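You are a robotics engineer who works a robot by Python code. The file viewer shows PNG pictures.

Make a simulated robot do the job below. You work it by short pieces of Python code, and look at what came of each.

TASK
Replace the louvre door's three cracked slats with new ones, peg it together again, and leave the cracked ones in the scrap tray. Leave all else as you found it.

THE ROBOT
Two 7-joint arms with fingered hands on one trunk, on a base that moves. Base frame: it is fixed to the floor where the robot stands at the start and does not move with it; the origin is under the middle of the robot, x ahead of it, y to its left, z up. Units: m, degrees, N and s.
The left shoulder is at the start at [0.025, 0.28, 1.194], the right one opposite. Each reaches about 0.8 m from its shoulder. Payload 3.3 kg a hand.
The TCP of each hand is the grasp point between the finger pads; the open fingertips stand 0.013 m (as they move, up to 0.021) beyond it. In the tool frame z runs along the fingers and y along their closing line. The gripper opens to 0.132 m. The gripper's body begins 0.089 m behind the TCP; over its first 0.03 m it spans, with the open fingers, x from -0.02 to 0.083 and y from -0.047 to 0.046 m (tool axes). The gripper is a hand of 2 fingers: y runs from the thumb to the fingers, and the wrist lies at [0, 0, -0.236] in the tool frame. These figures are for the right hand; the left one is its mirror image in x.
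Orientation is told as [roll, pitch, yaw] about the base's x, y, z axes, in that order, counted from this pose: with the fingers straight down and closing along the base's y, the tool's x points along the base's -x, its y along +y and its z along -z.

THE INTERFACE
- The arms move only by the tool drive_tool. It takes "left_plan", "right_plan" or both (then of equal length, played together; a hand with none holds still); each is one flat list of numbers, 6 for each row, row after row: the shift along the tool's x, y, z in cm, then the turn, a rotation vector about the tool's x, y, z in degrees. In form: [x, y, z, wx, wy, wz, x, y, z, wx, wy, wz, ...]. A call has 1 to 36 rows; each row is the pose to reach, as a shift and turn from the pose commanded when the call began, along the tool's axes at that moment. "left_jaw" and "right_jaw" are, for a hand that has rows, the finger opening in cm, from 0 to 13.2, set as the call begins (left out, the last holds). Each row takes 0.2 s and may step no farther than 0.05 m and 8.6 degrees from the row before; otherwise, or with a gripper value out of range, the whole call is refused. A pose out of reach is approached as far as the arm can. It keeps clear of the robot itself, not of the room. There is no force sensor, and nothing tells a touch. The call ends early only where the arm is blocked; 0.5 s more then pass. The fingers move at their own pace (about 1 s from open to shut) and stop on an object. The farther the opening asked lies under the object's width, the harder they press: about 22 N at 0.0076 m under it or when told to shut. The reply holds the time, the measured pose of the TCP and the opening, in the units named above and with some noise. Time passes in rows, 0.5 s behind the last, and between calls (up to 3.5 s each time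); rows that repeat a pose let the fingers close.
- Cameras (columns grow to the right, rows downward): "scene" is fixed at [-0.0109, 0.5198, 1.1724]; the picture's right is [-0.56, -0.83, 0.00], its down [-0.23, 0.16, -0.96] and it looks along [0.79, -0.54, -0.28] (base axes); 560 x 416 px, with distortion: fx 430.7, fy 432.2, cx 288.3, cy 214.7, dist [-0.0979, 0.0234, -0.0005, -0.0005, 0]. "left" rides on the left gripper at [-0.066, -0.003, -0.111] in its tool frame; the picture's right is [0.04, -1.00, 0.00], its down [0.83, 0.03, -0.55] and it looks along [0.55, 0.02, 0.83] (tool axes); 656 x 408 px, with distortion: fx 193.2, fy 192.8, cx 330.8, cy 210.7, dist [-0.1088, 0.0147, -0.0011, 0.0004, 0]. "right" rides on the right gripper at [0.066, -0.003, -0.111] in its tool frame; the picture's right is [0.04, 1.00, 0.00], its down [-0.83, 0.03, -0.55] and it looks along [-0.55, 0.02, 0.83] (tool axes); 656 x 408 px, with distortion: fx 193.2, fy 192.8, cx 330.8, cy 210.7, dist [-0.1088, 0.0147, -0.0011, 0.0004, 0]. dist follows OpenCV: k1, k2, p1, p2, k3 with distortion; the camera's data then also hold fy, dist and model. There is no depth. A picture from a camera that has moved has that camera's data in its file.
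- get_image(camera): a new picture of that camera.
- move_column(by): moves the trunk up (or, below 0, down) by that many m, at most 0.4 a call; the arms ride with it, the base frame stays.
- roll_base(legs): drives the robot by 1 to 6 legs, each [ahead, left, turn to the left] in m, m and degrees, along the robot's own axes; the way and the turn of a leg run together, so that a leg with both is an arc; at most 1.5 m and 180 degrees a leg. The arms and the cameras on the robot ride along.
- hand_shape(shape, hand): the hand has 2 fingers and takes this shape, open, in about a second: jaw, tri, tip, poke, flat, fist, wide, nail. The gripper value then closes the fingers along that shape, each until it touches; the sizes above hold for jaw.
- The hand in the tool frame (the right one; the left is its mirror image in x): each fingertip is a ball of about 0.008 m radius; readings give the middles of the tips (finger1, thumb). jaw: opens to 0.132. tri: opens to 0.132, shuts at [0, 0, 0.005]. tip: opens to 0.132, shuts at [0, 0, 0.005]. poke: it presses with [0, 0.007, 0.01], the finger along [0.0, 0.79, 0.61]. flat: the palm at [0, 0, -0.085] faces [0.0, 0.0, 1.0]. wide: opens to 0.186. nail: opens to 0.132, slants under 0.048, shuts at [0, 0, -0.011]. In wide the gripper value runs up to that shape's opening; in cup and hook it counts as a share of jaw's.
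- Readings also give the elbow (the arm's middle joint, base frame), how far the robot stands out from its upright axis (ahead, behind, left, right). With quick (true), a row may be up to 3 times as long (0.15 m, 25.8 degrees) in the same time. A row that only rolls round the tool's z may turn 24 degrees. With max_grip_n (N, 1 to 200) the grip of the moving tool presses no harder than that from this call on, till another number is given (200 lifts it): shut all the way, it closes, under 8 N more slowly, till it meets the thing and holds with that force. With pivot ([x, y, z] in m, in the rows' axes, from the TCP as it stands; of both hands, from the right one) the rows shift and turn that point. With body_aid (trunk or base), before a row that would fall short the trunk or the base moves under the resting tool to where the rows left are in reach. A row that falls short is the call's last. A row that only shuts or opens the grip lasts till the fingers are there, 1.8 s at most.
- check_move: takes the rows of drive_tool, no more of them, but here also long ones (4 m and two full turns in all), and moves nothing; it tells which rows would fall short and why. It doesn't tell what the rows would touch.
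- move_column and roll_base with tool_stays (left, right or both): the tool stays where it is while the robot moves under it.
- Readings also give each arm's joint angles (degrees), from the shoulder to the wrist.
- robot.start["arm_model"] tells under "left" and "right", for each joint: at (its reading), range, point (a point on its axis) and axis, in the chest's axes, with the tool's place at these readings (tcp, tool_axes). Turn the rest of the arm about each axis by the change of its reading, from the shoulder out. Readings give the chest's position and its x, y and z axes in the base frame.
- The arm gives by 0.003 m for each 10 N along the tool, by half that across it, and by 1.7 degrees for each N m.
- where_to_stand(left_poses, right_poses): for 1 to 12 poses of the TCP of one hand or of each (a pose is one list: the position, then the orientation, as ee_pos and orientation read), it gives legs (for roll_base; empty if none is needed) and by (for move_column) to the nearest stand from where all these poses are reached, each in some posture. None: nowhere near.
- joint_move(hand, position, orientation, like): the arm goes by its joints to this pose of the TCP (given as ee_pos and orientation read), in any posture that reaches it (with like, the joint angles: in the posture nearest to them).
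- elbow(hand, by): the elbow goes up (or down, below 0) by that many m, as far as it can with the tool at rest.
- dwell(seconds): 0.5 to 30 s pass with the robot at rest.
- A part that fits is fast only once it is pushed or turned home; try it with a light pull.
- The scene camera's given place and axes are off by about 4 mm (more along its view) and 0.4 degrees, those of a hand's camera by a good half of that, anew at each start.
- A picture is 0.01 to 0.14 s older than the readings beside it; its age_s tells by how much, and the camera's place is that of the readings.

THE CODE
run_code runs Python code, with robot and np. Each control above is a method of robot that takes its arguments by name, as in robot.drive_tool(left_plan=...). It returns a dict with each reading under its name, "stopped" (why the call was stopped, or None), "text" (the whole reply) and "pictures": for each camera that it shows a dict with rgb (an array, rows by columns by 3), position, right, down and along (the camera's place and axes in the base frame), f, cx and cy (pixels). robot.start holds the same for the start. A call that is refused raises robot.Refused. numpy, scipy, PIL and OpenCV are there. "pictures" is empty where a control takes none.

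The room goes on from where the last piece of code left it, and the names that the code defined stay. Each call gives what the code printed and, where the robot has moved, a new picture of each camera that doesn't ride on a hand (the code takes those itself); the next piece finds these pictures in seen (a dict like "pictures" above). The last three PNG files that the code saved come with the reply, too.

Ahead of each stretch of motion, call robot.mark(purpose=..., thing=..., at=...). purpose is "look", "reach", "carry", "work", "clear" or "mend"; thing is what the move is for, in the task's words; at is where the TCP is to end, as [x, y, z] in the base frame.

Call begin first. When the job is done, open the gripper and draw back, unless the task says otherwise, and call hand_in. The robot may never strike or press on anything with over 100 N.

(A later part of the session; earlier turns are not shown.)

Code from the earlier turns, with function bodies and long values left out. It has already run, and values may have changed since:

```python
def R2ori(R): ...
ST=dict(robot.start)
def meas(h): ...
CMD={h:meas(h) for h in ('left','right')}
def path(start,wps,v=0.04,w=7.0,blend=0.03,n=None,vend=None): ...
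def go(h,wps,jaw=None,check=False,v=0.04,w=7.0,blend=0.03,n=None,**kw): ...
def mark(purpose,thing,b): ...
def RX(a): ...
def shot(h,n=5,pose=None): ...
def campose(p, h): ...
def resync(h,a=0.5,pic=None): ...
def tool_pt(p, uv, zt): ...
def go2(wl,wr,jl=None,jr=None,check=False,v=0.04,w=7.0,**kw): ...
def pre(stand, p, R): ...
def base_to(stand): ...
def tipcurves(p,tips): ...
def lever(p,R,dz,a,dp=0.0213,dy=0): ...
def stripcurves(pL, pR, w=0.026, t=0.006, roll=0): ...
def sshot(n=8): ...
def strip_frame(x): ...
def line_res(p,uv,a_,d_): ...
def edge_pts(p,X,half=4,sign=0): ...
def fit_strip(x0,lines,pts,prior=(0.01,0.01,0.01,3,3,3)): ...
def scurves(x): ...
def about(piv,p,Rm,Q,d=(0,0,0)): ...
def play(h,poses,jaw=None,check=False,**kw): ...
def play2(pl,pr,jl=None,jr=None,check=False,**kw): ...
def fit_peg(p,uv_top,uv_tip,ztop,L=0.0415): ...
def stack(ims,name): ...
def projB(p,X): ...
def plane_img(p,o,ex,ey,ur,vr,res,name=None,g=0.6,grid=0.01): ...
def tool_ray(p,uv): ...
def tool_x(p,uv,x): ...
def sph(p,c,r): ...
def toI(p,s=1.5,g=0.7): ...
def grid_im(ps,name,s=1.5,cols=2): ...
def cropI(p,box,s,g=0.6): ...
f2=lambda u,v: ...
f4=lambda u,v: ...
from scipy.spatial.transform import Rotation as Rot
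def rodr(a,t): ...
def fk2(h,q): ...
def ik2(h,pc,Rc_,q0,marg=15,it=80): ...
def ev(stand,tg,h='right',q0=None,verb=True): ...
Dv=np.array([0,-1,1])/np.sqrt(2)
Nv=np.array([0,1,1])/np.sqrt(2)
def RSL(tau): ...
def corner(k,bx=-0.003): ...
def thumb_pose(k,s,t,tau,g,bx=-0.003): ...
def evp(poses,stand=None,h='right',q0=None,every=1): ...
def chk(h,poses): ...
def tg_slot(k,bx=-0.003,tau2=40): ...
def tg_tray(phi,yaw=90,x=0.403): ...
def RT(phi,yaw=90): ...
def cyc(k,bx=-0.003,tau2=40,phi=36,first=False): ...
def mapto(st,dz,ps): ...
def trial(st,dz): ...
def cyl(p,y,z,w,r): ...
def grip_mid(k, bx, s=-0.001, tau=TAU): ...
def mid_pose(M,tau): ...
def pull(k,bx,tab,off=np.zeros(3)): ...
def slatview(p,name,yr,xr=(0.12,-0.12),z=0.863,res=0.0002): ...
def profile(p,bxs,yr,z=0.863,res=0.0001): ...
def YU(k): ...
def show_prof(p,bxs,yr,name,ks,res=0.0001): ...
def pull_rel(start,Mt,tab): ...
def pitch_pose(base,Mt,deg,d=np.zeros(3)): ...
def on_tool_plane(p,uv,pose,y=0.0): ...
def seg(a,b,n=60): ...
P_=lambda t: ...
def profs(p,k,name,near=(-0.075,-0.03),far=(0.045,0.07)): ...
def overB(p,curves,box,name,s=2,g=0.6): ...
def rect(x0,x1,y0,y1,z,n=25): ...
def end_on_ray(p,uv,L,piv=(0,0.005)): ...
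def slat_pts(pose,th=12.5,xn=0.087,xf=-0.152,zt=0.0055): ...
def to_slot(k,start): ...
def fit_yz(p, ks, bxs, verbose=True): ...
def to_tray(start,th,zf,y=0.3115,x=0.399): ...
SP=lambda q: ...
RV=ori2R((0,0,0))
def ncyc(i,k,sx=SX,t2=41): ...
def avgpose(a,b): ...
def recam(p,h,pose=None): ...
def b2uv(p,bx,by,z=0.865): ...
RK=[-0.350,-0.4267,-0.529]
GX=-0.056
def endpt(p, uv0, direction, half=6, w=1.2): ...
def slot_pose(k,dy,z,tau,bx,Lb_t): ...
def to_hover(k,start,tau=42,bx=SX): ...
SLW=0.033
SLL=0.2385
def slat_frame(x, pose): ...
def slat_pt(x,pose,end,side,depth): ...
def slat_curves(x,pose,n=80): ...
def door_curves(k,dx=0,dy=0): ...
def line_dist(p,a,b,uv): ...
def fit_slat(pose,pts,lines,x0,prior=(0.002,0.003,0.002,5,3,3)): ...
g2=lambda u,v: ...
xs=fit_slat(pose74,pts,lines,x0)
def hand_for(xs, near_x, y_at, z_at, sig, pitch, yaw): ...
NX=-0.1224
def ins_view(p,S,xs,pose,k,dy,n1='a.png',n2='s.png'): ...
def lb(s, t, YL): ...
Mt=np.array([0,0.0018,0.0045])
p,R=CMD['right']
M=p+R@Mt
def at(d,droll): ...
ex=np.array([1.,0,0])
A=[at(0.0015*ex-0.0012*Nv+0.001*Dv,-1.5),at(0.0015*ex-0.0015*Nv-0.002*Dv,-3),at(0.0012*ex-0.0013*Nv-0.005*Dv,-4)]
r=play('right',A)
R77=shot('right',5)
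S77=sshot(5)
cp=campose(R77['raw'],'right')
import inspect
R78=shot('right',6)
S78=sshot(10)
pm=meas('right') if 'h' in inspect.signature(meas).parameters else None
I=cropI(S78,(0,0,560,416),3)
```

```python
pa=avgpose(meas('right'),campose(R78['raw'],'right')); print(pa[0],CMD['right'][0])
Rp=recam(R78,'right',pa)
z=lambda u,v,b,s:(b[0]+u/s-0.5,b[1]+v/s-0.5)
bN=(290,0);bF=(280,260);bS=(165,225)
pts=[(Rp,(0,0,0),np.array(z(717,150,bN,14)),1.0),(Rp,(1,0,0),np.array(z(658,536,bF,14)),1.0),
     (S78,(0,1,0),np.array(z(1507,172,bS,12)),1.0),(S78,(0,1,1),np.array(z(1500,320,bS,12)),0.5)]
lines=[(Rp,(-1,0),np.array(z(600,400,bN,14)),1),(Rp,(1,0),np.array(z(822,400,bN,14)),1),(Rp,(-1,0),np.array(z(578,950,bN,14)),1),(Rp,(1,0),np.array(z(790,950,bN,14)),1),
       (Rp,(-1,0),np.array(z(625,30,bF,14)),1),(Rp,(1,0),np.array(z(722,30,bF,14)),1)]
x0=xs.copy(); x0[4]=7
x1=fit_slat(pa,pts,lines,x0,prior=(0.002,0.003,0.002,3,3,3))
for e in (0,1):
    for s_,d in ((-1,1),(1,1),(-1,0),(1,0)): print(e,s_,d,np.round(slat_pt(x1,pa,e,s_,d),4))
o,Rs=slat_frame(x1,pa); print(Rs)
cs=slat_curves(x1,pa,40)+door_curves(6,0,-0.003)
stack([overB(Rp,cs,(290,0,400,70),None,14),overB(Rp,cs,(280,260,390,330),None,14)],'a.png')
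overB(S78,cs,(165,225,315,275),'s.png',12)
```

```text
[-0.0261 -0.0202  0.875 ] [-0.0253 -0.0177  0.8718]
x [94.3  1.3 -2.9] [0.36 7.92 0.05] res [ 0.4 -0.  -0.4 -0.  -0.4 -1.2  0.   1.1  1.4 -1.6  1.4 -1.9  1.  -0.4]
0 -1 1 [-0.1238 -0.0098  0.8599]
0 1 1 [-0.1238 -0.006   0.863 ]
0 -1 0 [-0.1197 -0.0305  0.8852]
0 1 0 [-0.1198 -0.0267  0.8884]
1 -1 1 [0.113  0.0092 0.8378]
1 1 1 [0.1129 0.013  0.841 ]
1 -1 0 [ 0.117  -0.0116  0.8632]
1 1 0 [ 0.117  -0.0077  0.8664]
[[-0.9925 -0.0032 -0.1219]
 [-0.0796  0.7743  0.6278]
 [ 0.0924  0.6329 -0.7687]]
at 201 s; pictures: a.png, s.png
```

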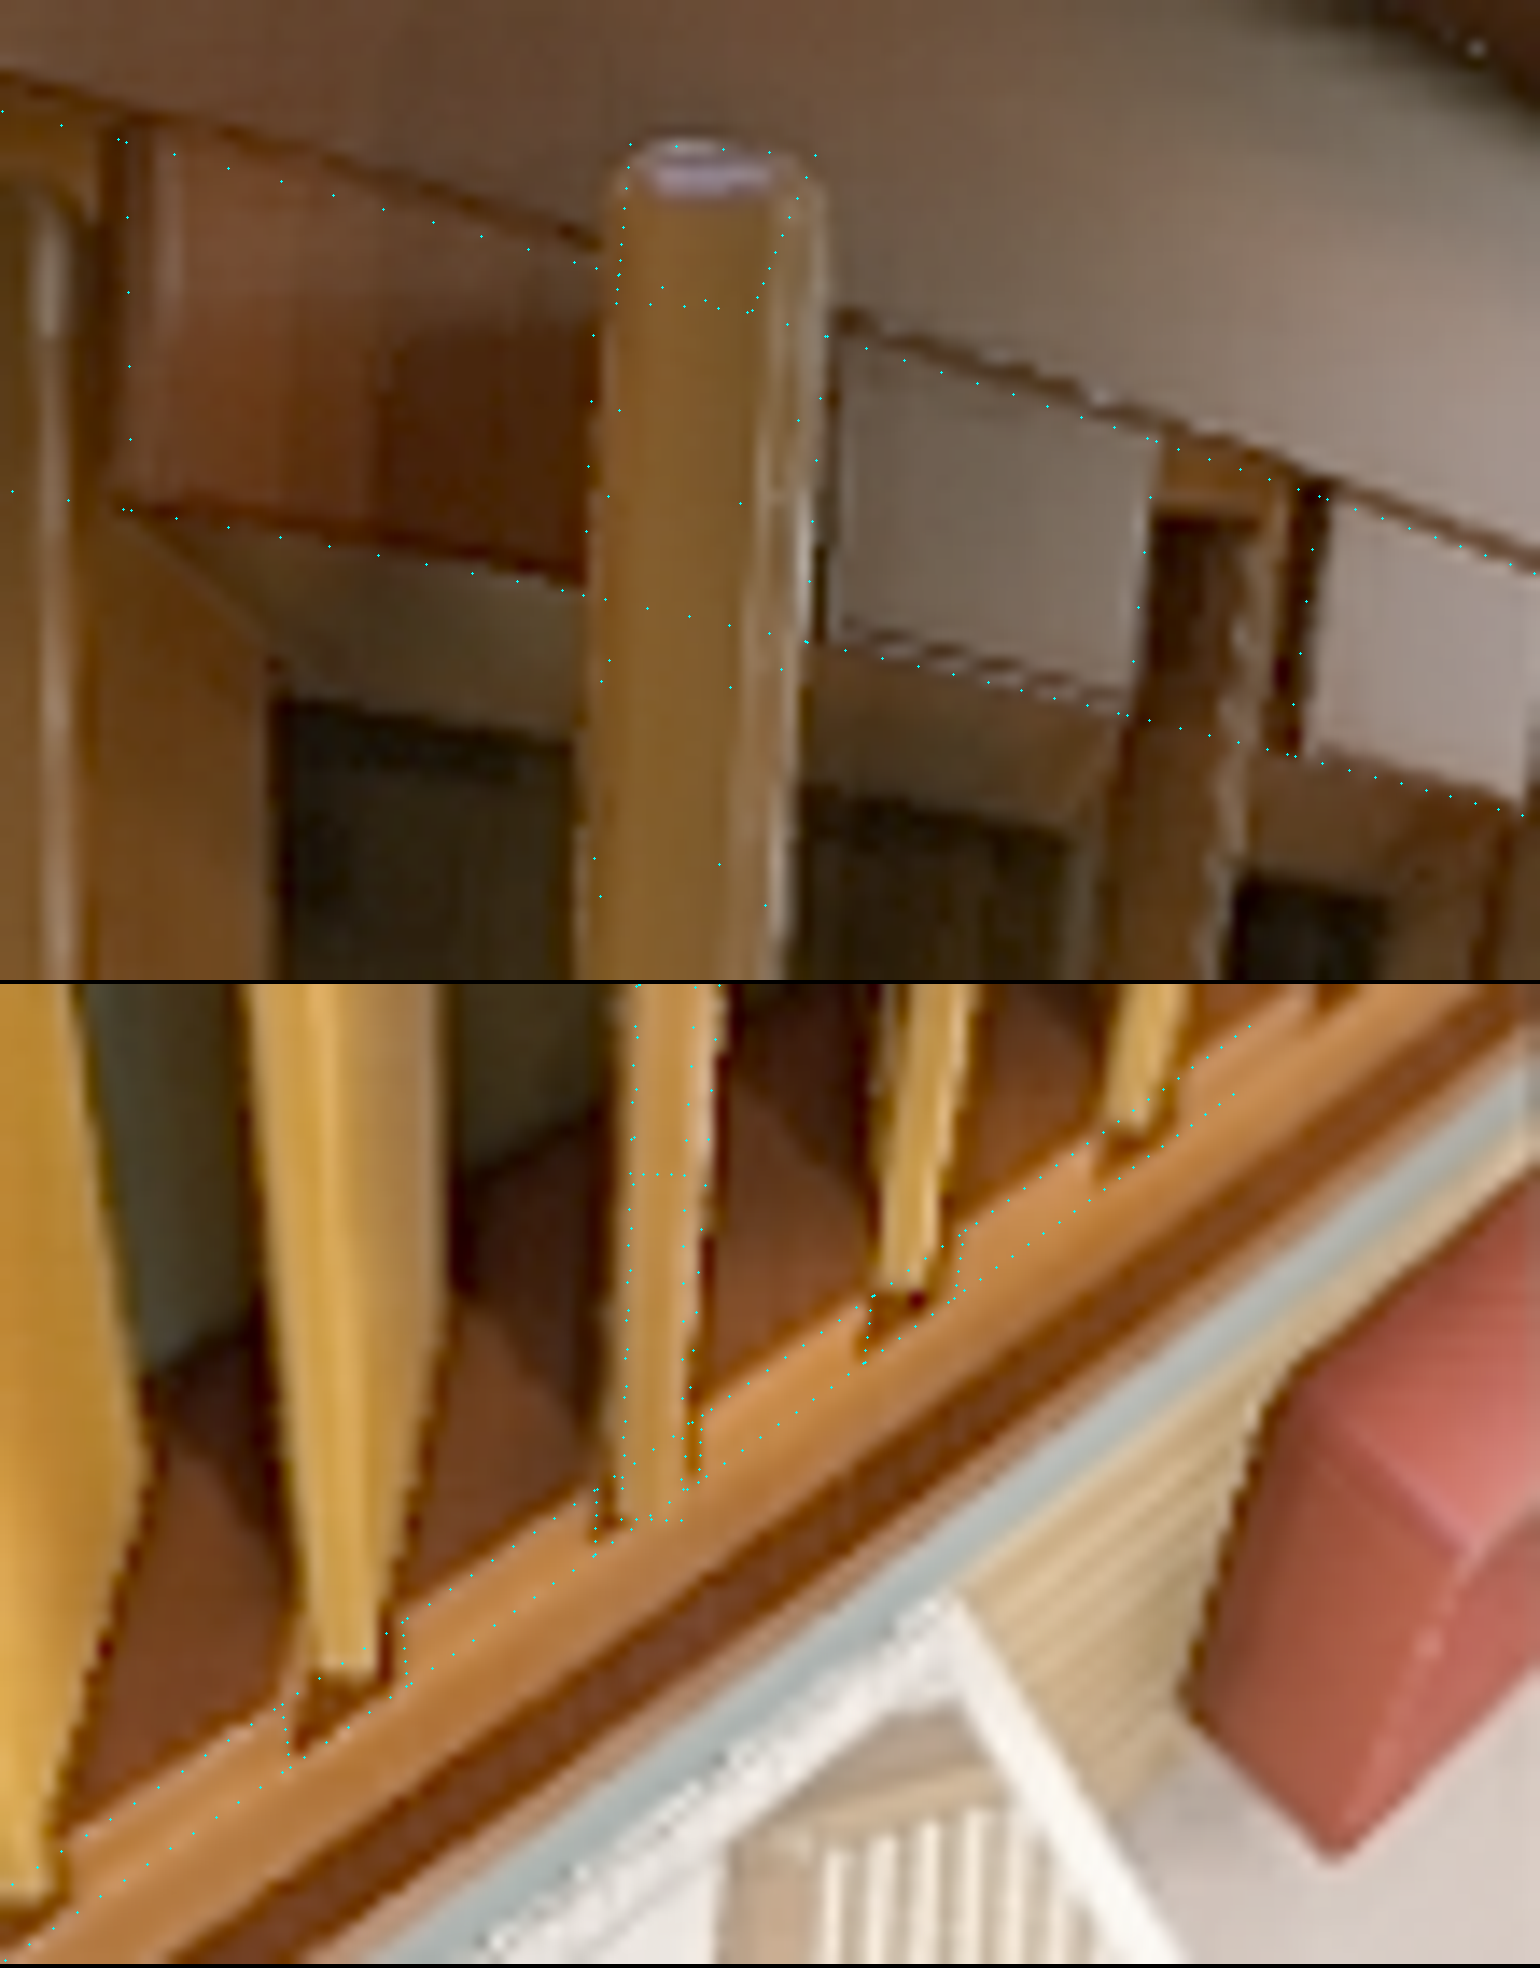

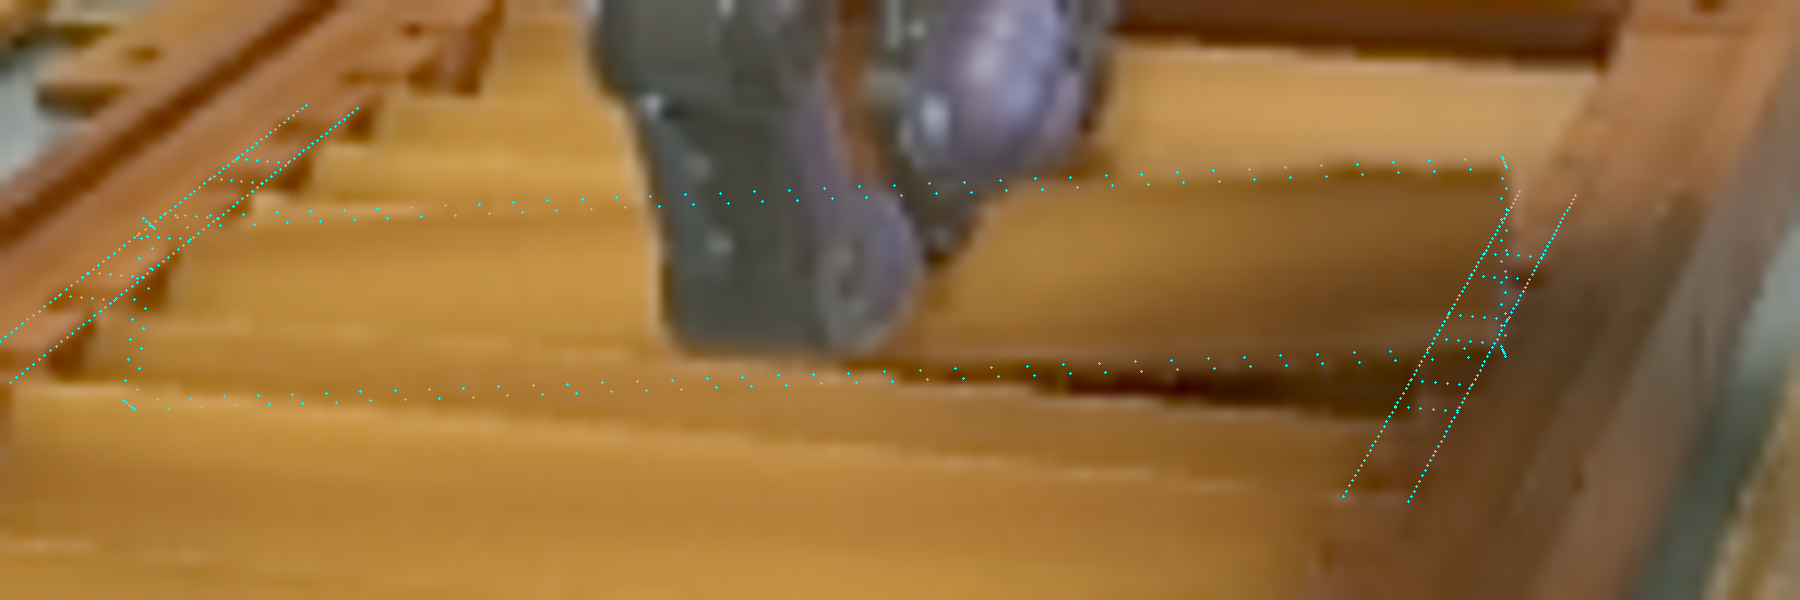

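```python
r=robot.get_image(camera='left')
print([k for k in r.keys()])
for k in ST:
    if 'right' in k: print(k,ST[k])
L78=shot('left',5)
cropI(L78,(0,0,656,408),2).save('a.png')
print(projB(L78,[(-0.12,-0.02,0.88),(-0.025,-0.02,0.875),(0.117,-0.01,0.865)]))
cropI(R78,(210,160,440,260),8).save('s.png')
```

```text
['stopped', 'text', 'taken', 'pictures']
right_ee_pos [0.7212, 0.1283, 0.8743]
right_orientation [39.6, -0.8, 44.0]
right_grip_width 0.004
right_shape jaw
right_fingertips [[0.0006, 0.0084, 0.0042], [-0.0001, -0.0067, 0.004]]
right_joint angles [78.3, 35.0, -110.1, 116.7, -28.3, -15.6, 73.8]
right_elbow [0.9885, -0.1429, 1.1828]
right joints allow a turn about the tool's z of [100.0, -250.0]
[[111.5544 165.9301]
 [151.2265 224.2016]
 [199.274  279.2686]]
at 201 s; pictures: a.png, s.png
```

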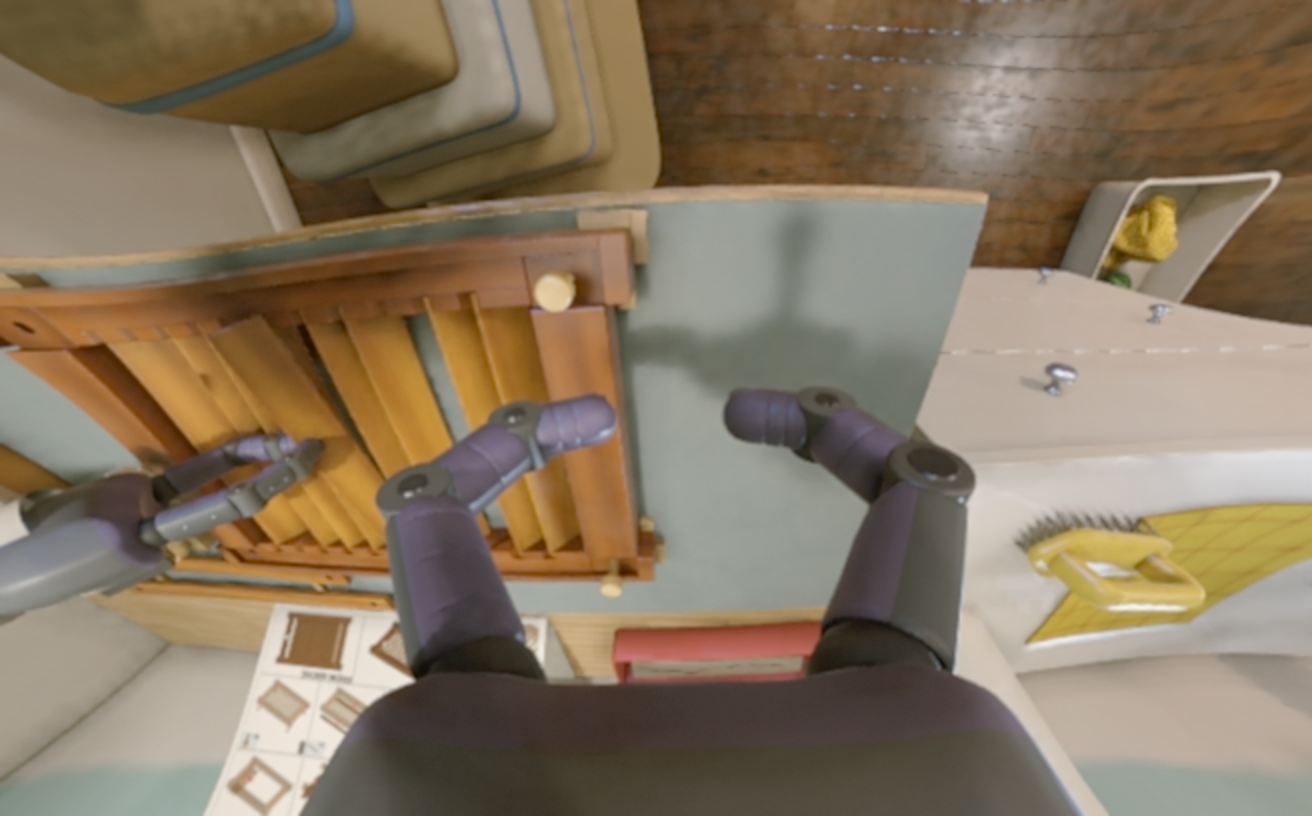

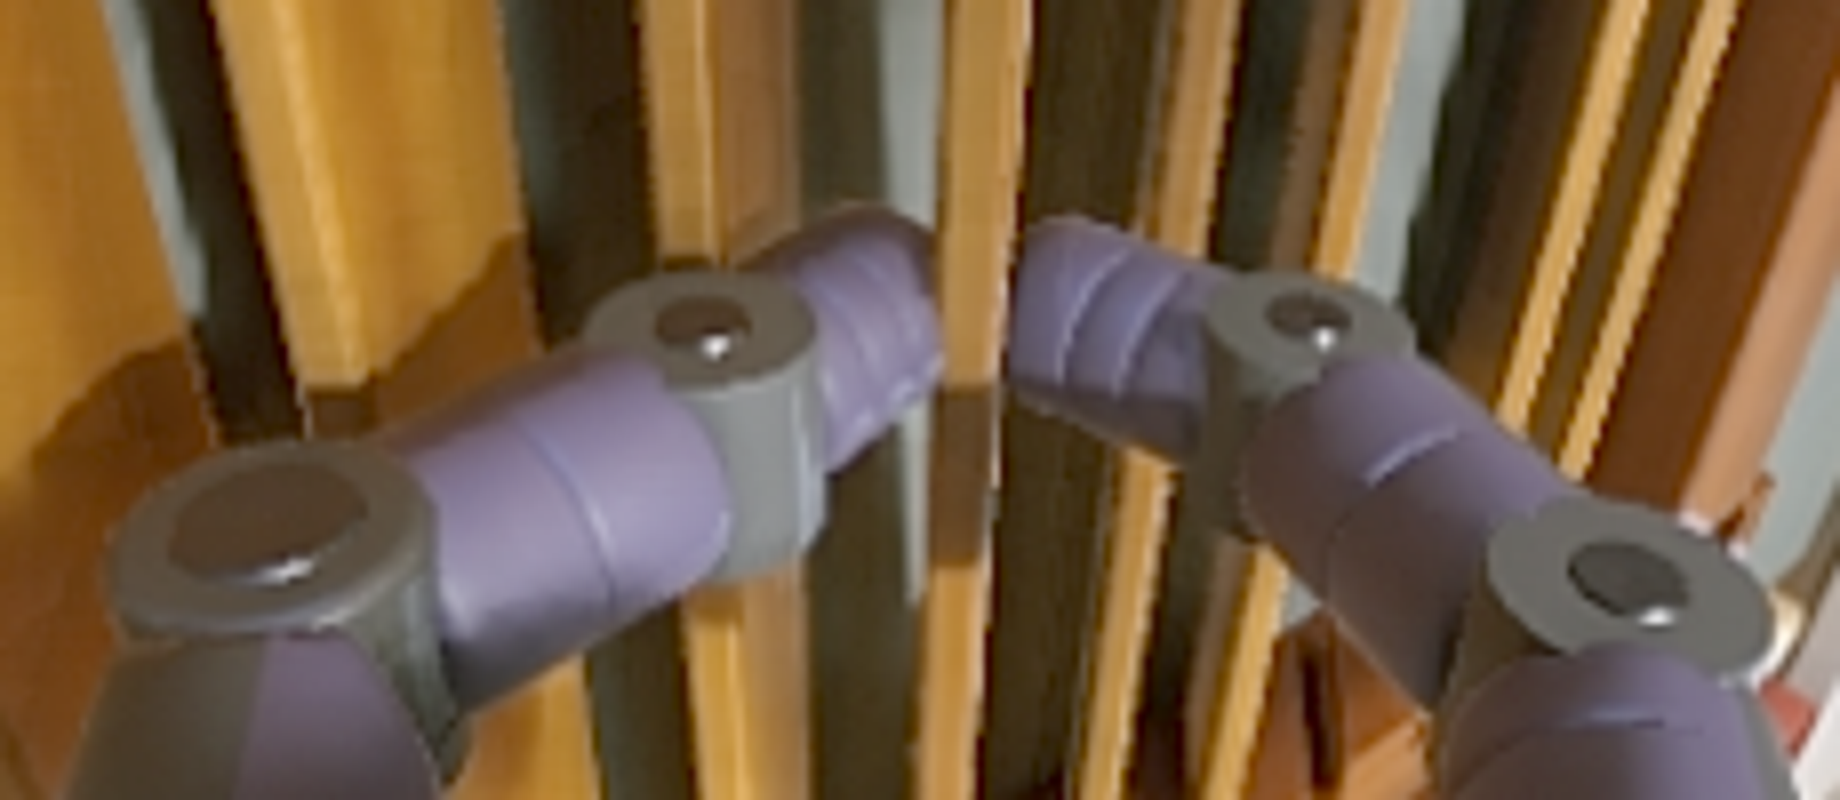

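```python
p1=pa[0]+0.002*Dv
R1=RSL(41)
p2=np.array([-0.085,-0.0270,0.8875])
ps=path((p1,R1),[(p1+0.003*Nv+0.002*Dv+np.array([-0.006,0,0]),R1),(p2,RSL(43))],v=0.022,blend=0.004)
print(chk('right',ps) if 0 else play('right',[(p1,R1)]+ps,check=True)['text'][:400])
for b in (-0.026,-0.085):
    e=(b+0.1197)/0.2367
    print(b,slat_pt(x1,pa,e,0,0))
```

```text
check: every row is in reach
right fingertips at the last pose, as now bent (base frame): [[0.675, 0.089, 0.89], [0.683, 0.081, 0.879]]
every row is in reach
right fingertips at the last pose, as now bent (base frame): [[0.675, 0.089, 0.89], [0.683, 0.081, 0.879]]
-0.026 [-0.026  -0.0211  0.8781]
-0.085 [-0.085  -0.0258  0.8836]
at 201 s; pictures: scene
```

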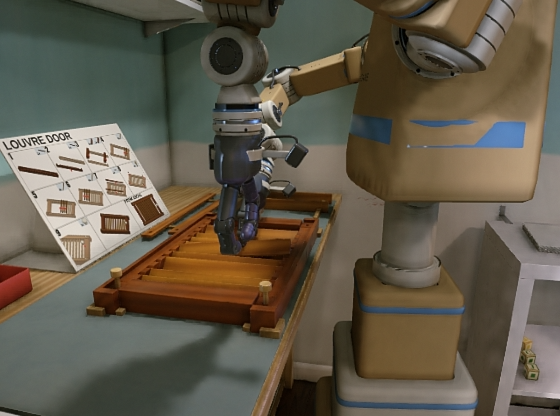

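```python
hv=np.array([-0.085,-0.0392,0.8947])
mark('mend','new slat in slot 6',hv)
play('right',[(p1,R1),(p1+0.001*Nv+0.001*Dv,R1)])
go('right',[(p1+0.003*Nv+0.005*Dv,R1),(p1+0.002*Nv+0.018*Dv+np.array([-0.008,0,0]),None),(hv,RSL(41))],jaw=1.5,v=0.016,blend=0.005)
R79=shot('right',6); S79=sshot(10); pa=avgpose(meas('right'),campose(R79['raw'],'right')); print(pa[0],ST['right_grip_width'],ST['right_fingertips'])
cropI(R79,(160,0,520,330),4).save('a.png'); cropI(S79,(165,215,315,275),12).save('s.png')
```

```text
t=201.4 right tcp [-0.026  -0.0208  0.8745] ori [40.8 -0.1 -0.5] err mm [ 0.   0.8 -3.3] deg [-0.2 -0.1 -0.3] grip 0.0034 q [77.7, 36.4, -109.9, 116.8, -27.0, -14.2, 72.6] chest z 1.2461  
t=203.1 right tcp [-0.0856 -0.0382  0.8931] ori [41.  -0.1 -0.5] err mm [-0.6  1.  -1.6] deg [-0.  -0.1 -0.3] grip 0.0161 q [77.4, 40.6, -111.8, 131.8, -27.2, -25.2, 75.6] chest z 1.246  
[-0.0859 -0.0385  0.8936] 0.0161 [[-0.0003, 0.0156, 0.0041], [0.0, -0.0169, 0.0056]]
at 203 s; pictures: scene, a.png, s.png
```

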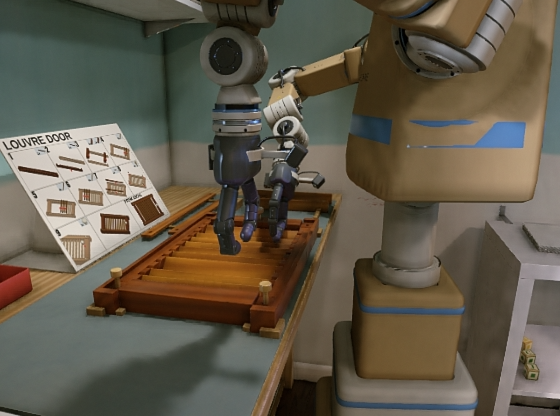

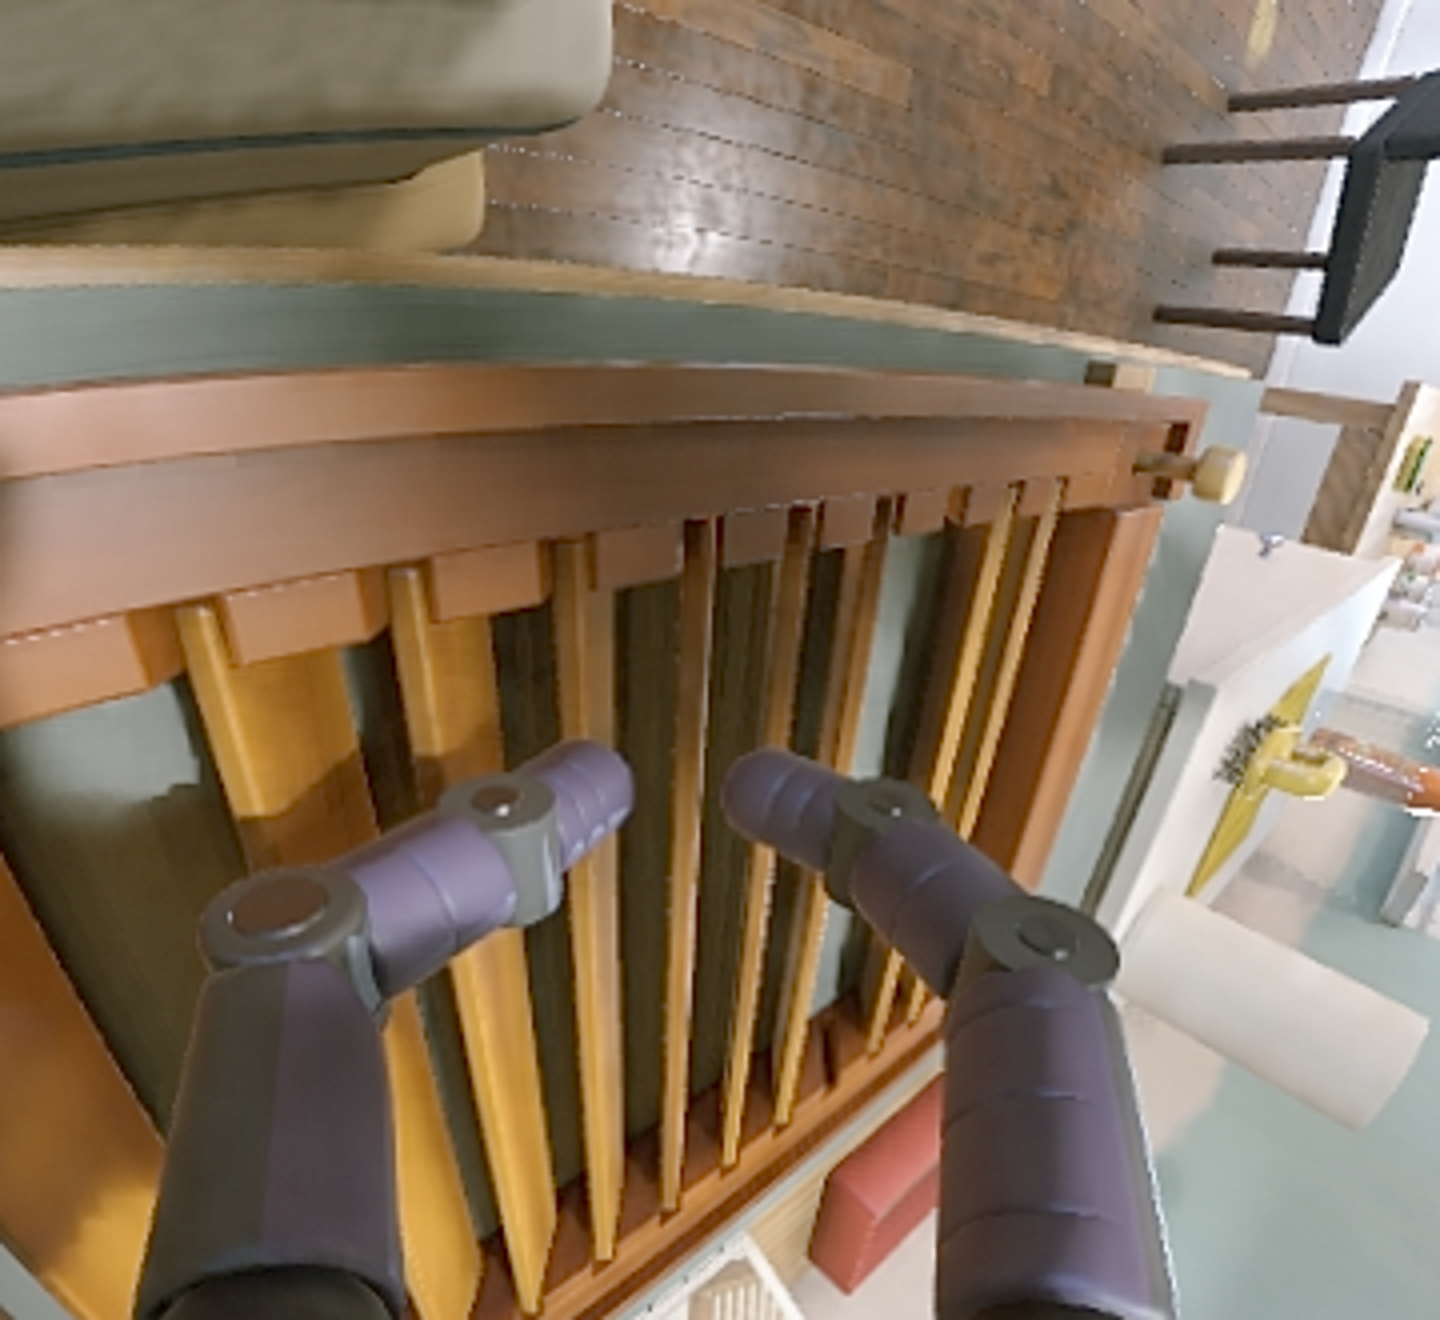

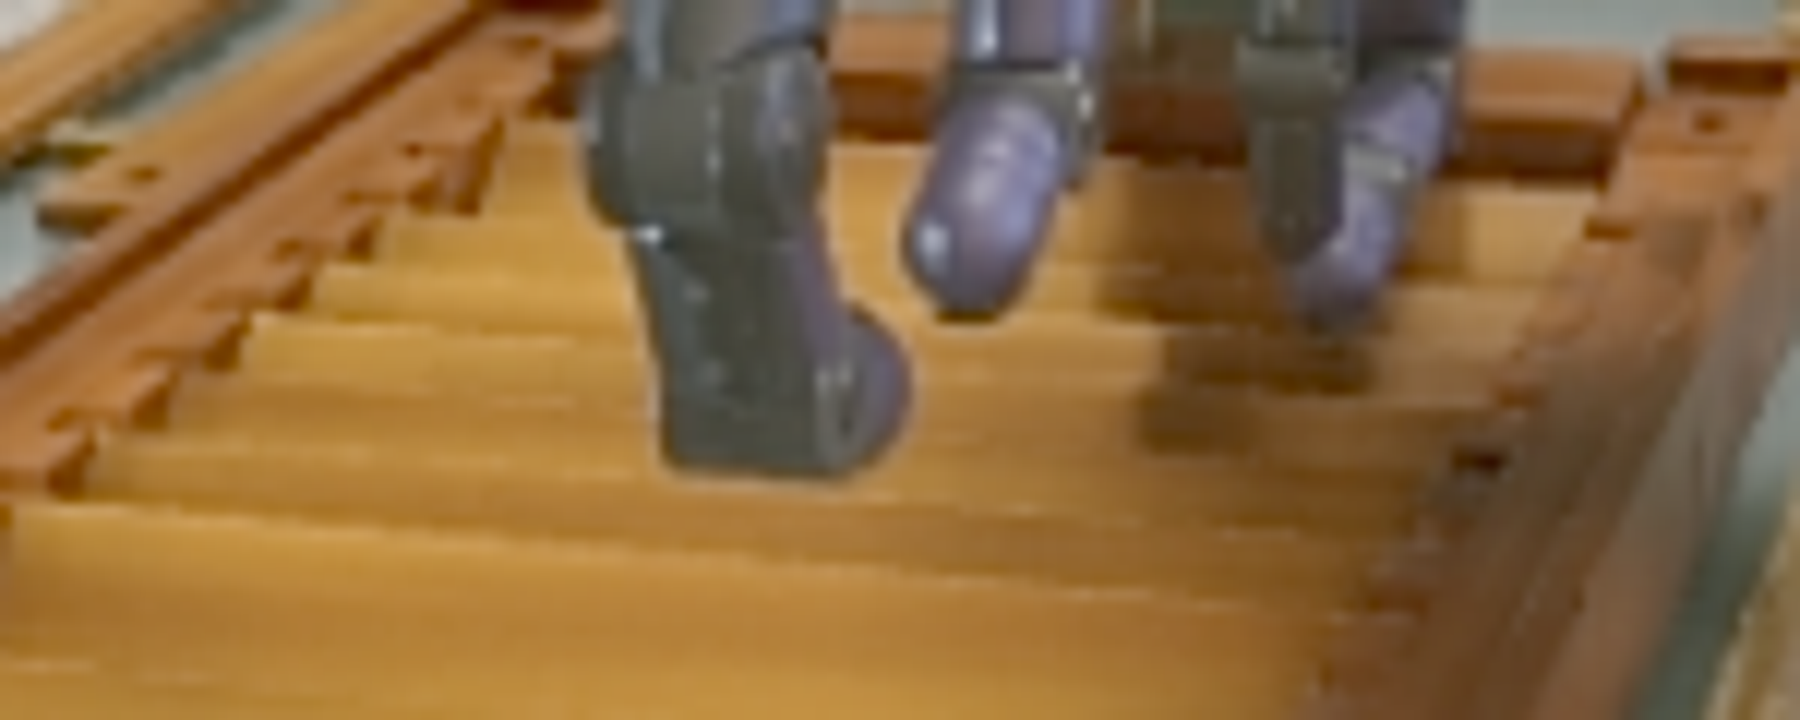

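```python
Rp=recam(R79,'right',pa)
cs=[]
for k in range(1,12):
    for t in (0,-0.005):
        cs.append(seg(corner(k,-0.1225)+t*Nv+np.array([0,-0.003,0]),corner(k,0.116)+t*Nv+np.array([0,-0.003,0]),50))
cs+=door_curves(9,0,-0.003)+door_curves(3,0,-0.003)+door_curves(6,0,-0.003)
stack([overB(Rp,cs,(165,110,435,190),None,7),overB(Rp,cs,(260,235,410,335),None,10)],'a.png')
```

```text
at 203 s; pictures: a.png
```

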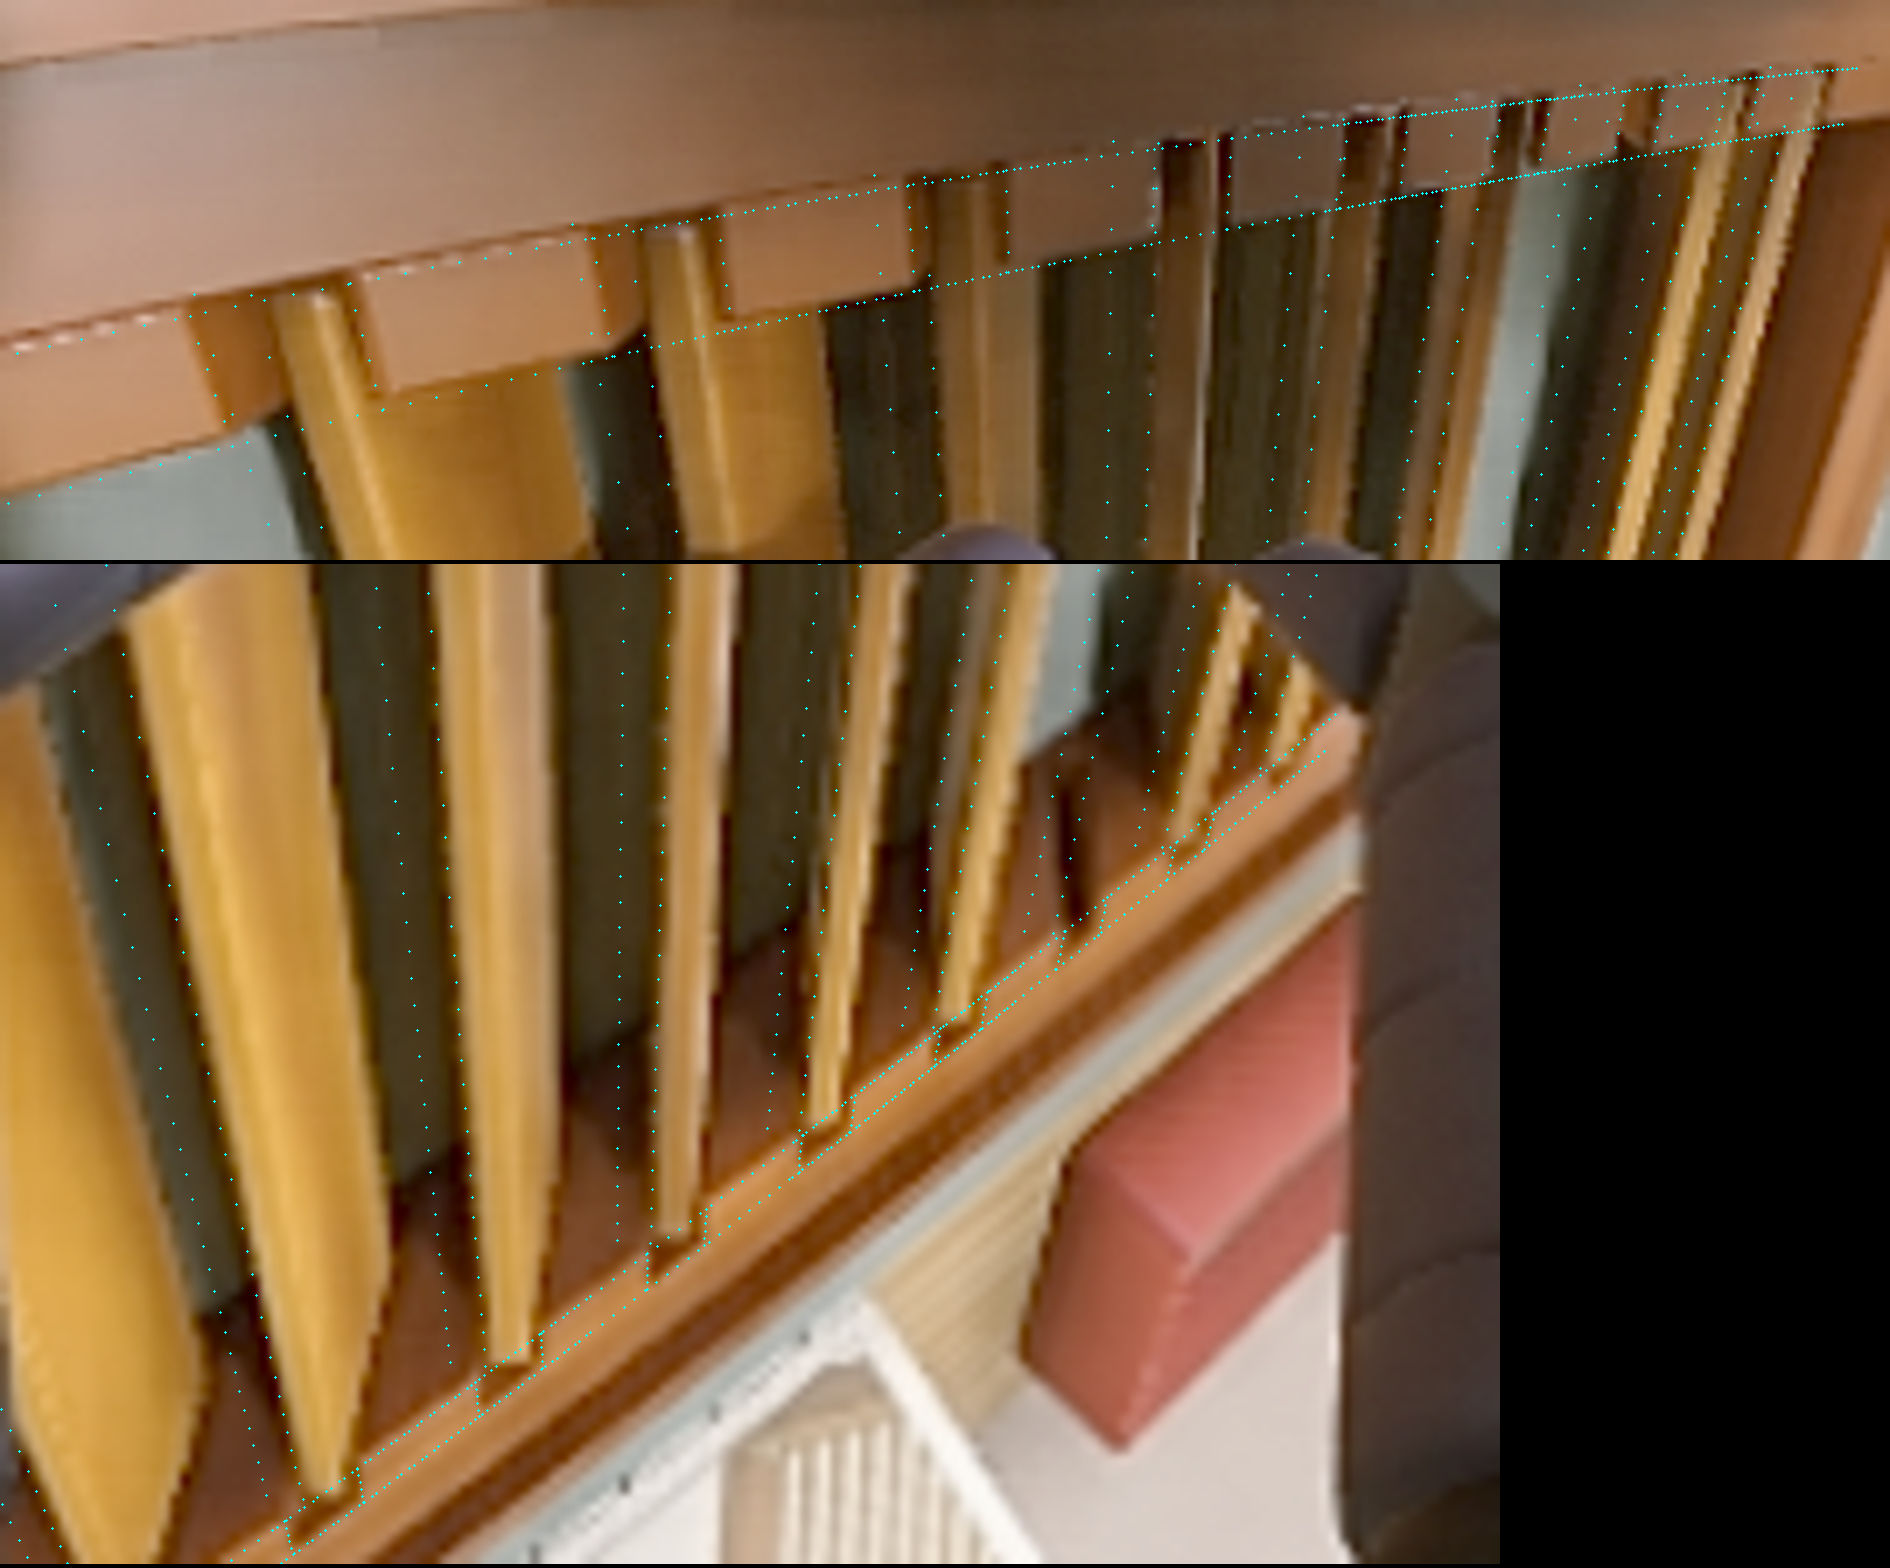

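```python
tg=np.array([GX,RK[1],0.8657])
p0=CMD['right'][0]
ps=path(CMD['right'],[(p0+np.array([0.002,-0.03,0.022]),RSL(38)),(np.array([GX-0.004,RK[1]+0.05,0.918]),RSL(3)),(np.array([GX,RK[1],0.90]),RV),(tg+np.array([0,0,0.016]),RV)],v=0.045,w=7.5,blend=0.025)
ps+=[(tg+np.array([0,0,0.006]),RV),(tg,RV)]
r=play('right',ps,check=True); print(r['text'][:200]); print(len(ps))
if 'every row is in reach' in r['text']:
    mark('reach','new slat',tg)
    play('right',ps,jaw=2.0)
    R80=shot('right',5); pa=avgpose(meas('right'),campose(R80['raw'],'right')); Rp=recam(R80,'right',pa); print(pa[0])
    cs=[seg(np.array([-0.151,RK[1]+d,0.866]),np.array([0.0875,RK[1]+d,0.866]),60) for d in (-0.0025,0.0025)]
    overB(Rp,cs,(200,0,460,330),'a.png',4)
```

```text
check: every row is in reach
right fingertips at the last pose, as now bent (base frame): [[0.969, -0.172, 0.86], [0.992, -0.195, 0.86]]
every row is in reach
right fingertips at the last pose, as now bent (base frame): [[0.969, -0.172, 0.86], [0.992, -0.195, 0.86]]
13
t=206.7 right tcp [-0.0589 -0.4256  0.8643] ori [-0.1  0.  -0.5] err mm [-2.9  1.1 -1.4] deg [-0.1  0.  -0.5] grip 0.0207 q [97.8, 82.2, -119.1, 125.3, -70.9, -12.0, 48.9] chest z 1.2465  
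[-0.0592 -0.4258  0.8649]
at 207 s; pictures: scene, a.png
```

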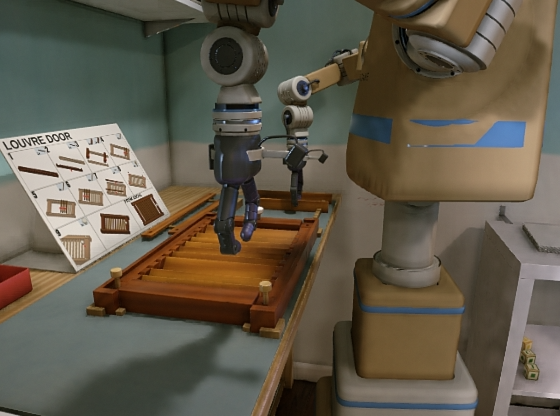

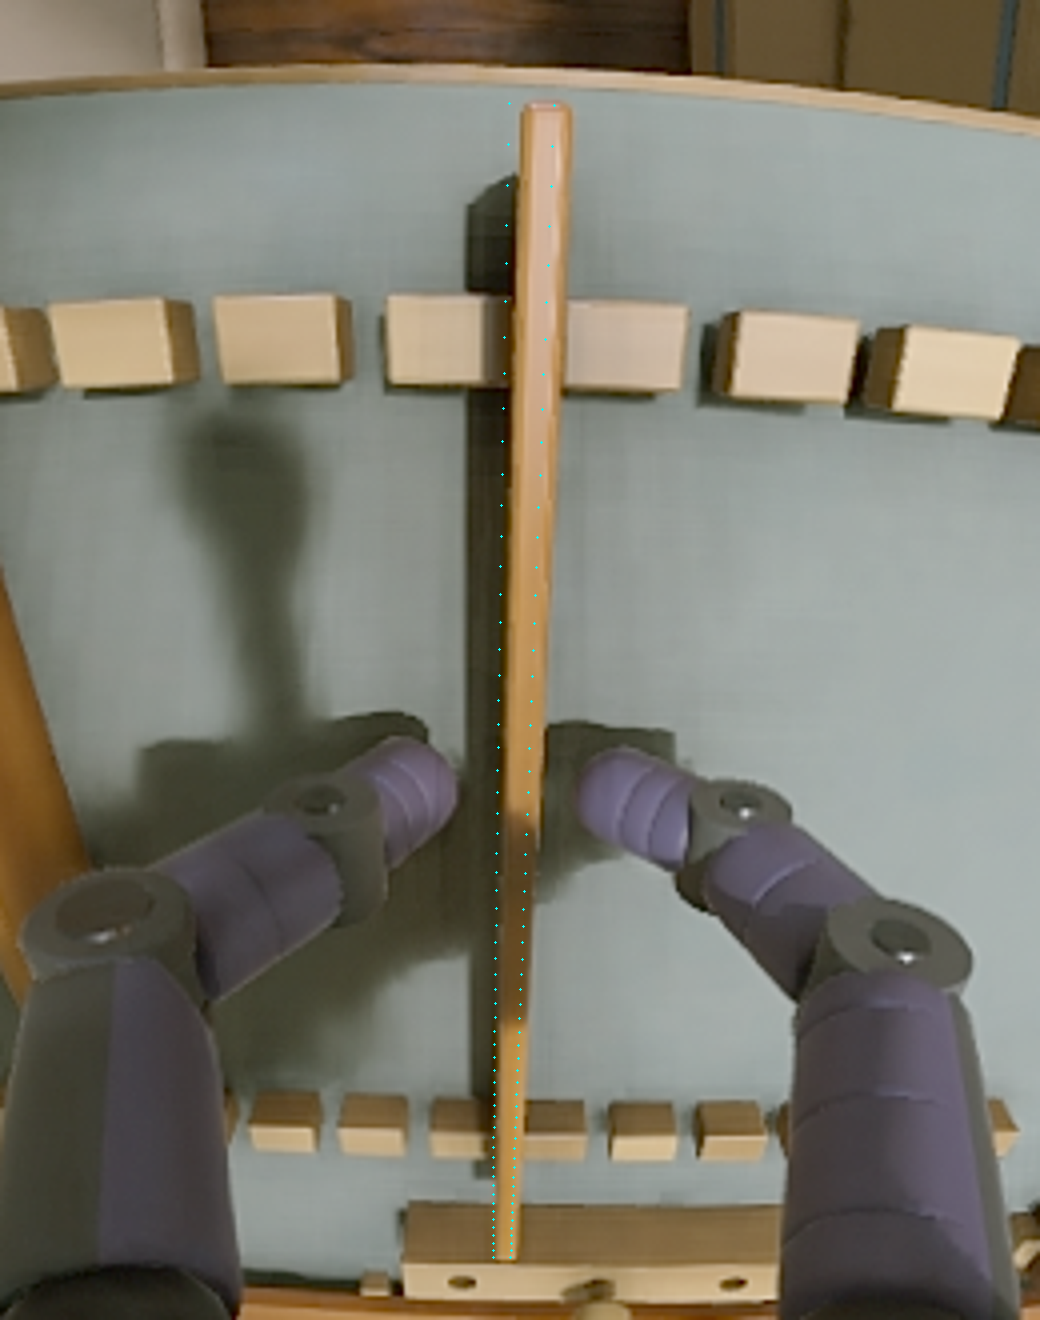

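```python
CMD['right']=(np.array([pa[0][0],pa[0][1]+0.0003,0.8653]),CMD['right'][1]) if False else CMD['right']
xs=np.array([0.092,0.001,-0.001,1.0,0.7,0.0])
def YLk(k,dy=-0.003): return YU(k)-0.00854+dy
def carry(k,start,hv):
    p0=start[0]
    wps=[(np.array([p0[0],p0[1],0.91]),start[1]),(np.array([p0[0]+0.005,p0[1]+0.03,0.94]),None),(np.array([hv[0][0],min(hv[0][1]-0.02,-0.16),0.94]),RSL(28)),(hv[0]+np.array([0,-0.014,0.022]),hv[1]),hv]
    return path(start,wps,v=0.042,w=7.8)
hv=hand_for(xs,NX,YLk(3)+0.002,0.873,41,0,0.0); print(hv[0],R2ori(hv[1]))
ps=carry(3,CMD['right'],hv); r=play('right',ps,check=True); print(r['text'][:60],len(ps))
play('right',[CMD['right']]*2,jaw=0,max_grip_n=15)
R81=shot('right',4); cropI(R81,(200,0,460,330),4).save('a.png')
```

```text
[-0.0304  0.0571  0.8981] [42.0021 -0.5202 -0.4684]
check: every row is in reach
right fingertips at the last pose, as now bent (base frame): [[0.65, 0.193, 0.905], [0.669, 0.173, 0.881]]
every row is in reach
right fingertips at the last pose, as  15
t=208.2 right tcp [-0.0589 -0.4256  0.8642] ori [-0.1  0.  -0.5] err mm [-2.9  1.1 -1.5] deg [-0.1  0.  -0.5] grip 0.004 q [97.8, 82.2, -119.1, 125.3, -70.9, -12.0, 48.9] chest z 1.2465
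at 208 s; pictures: scene, a.png
```

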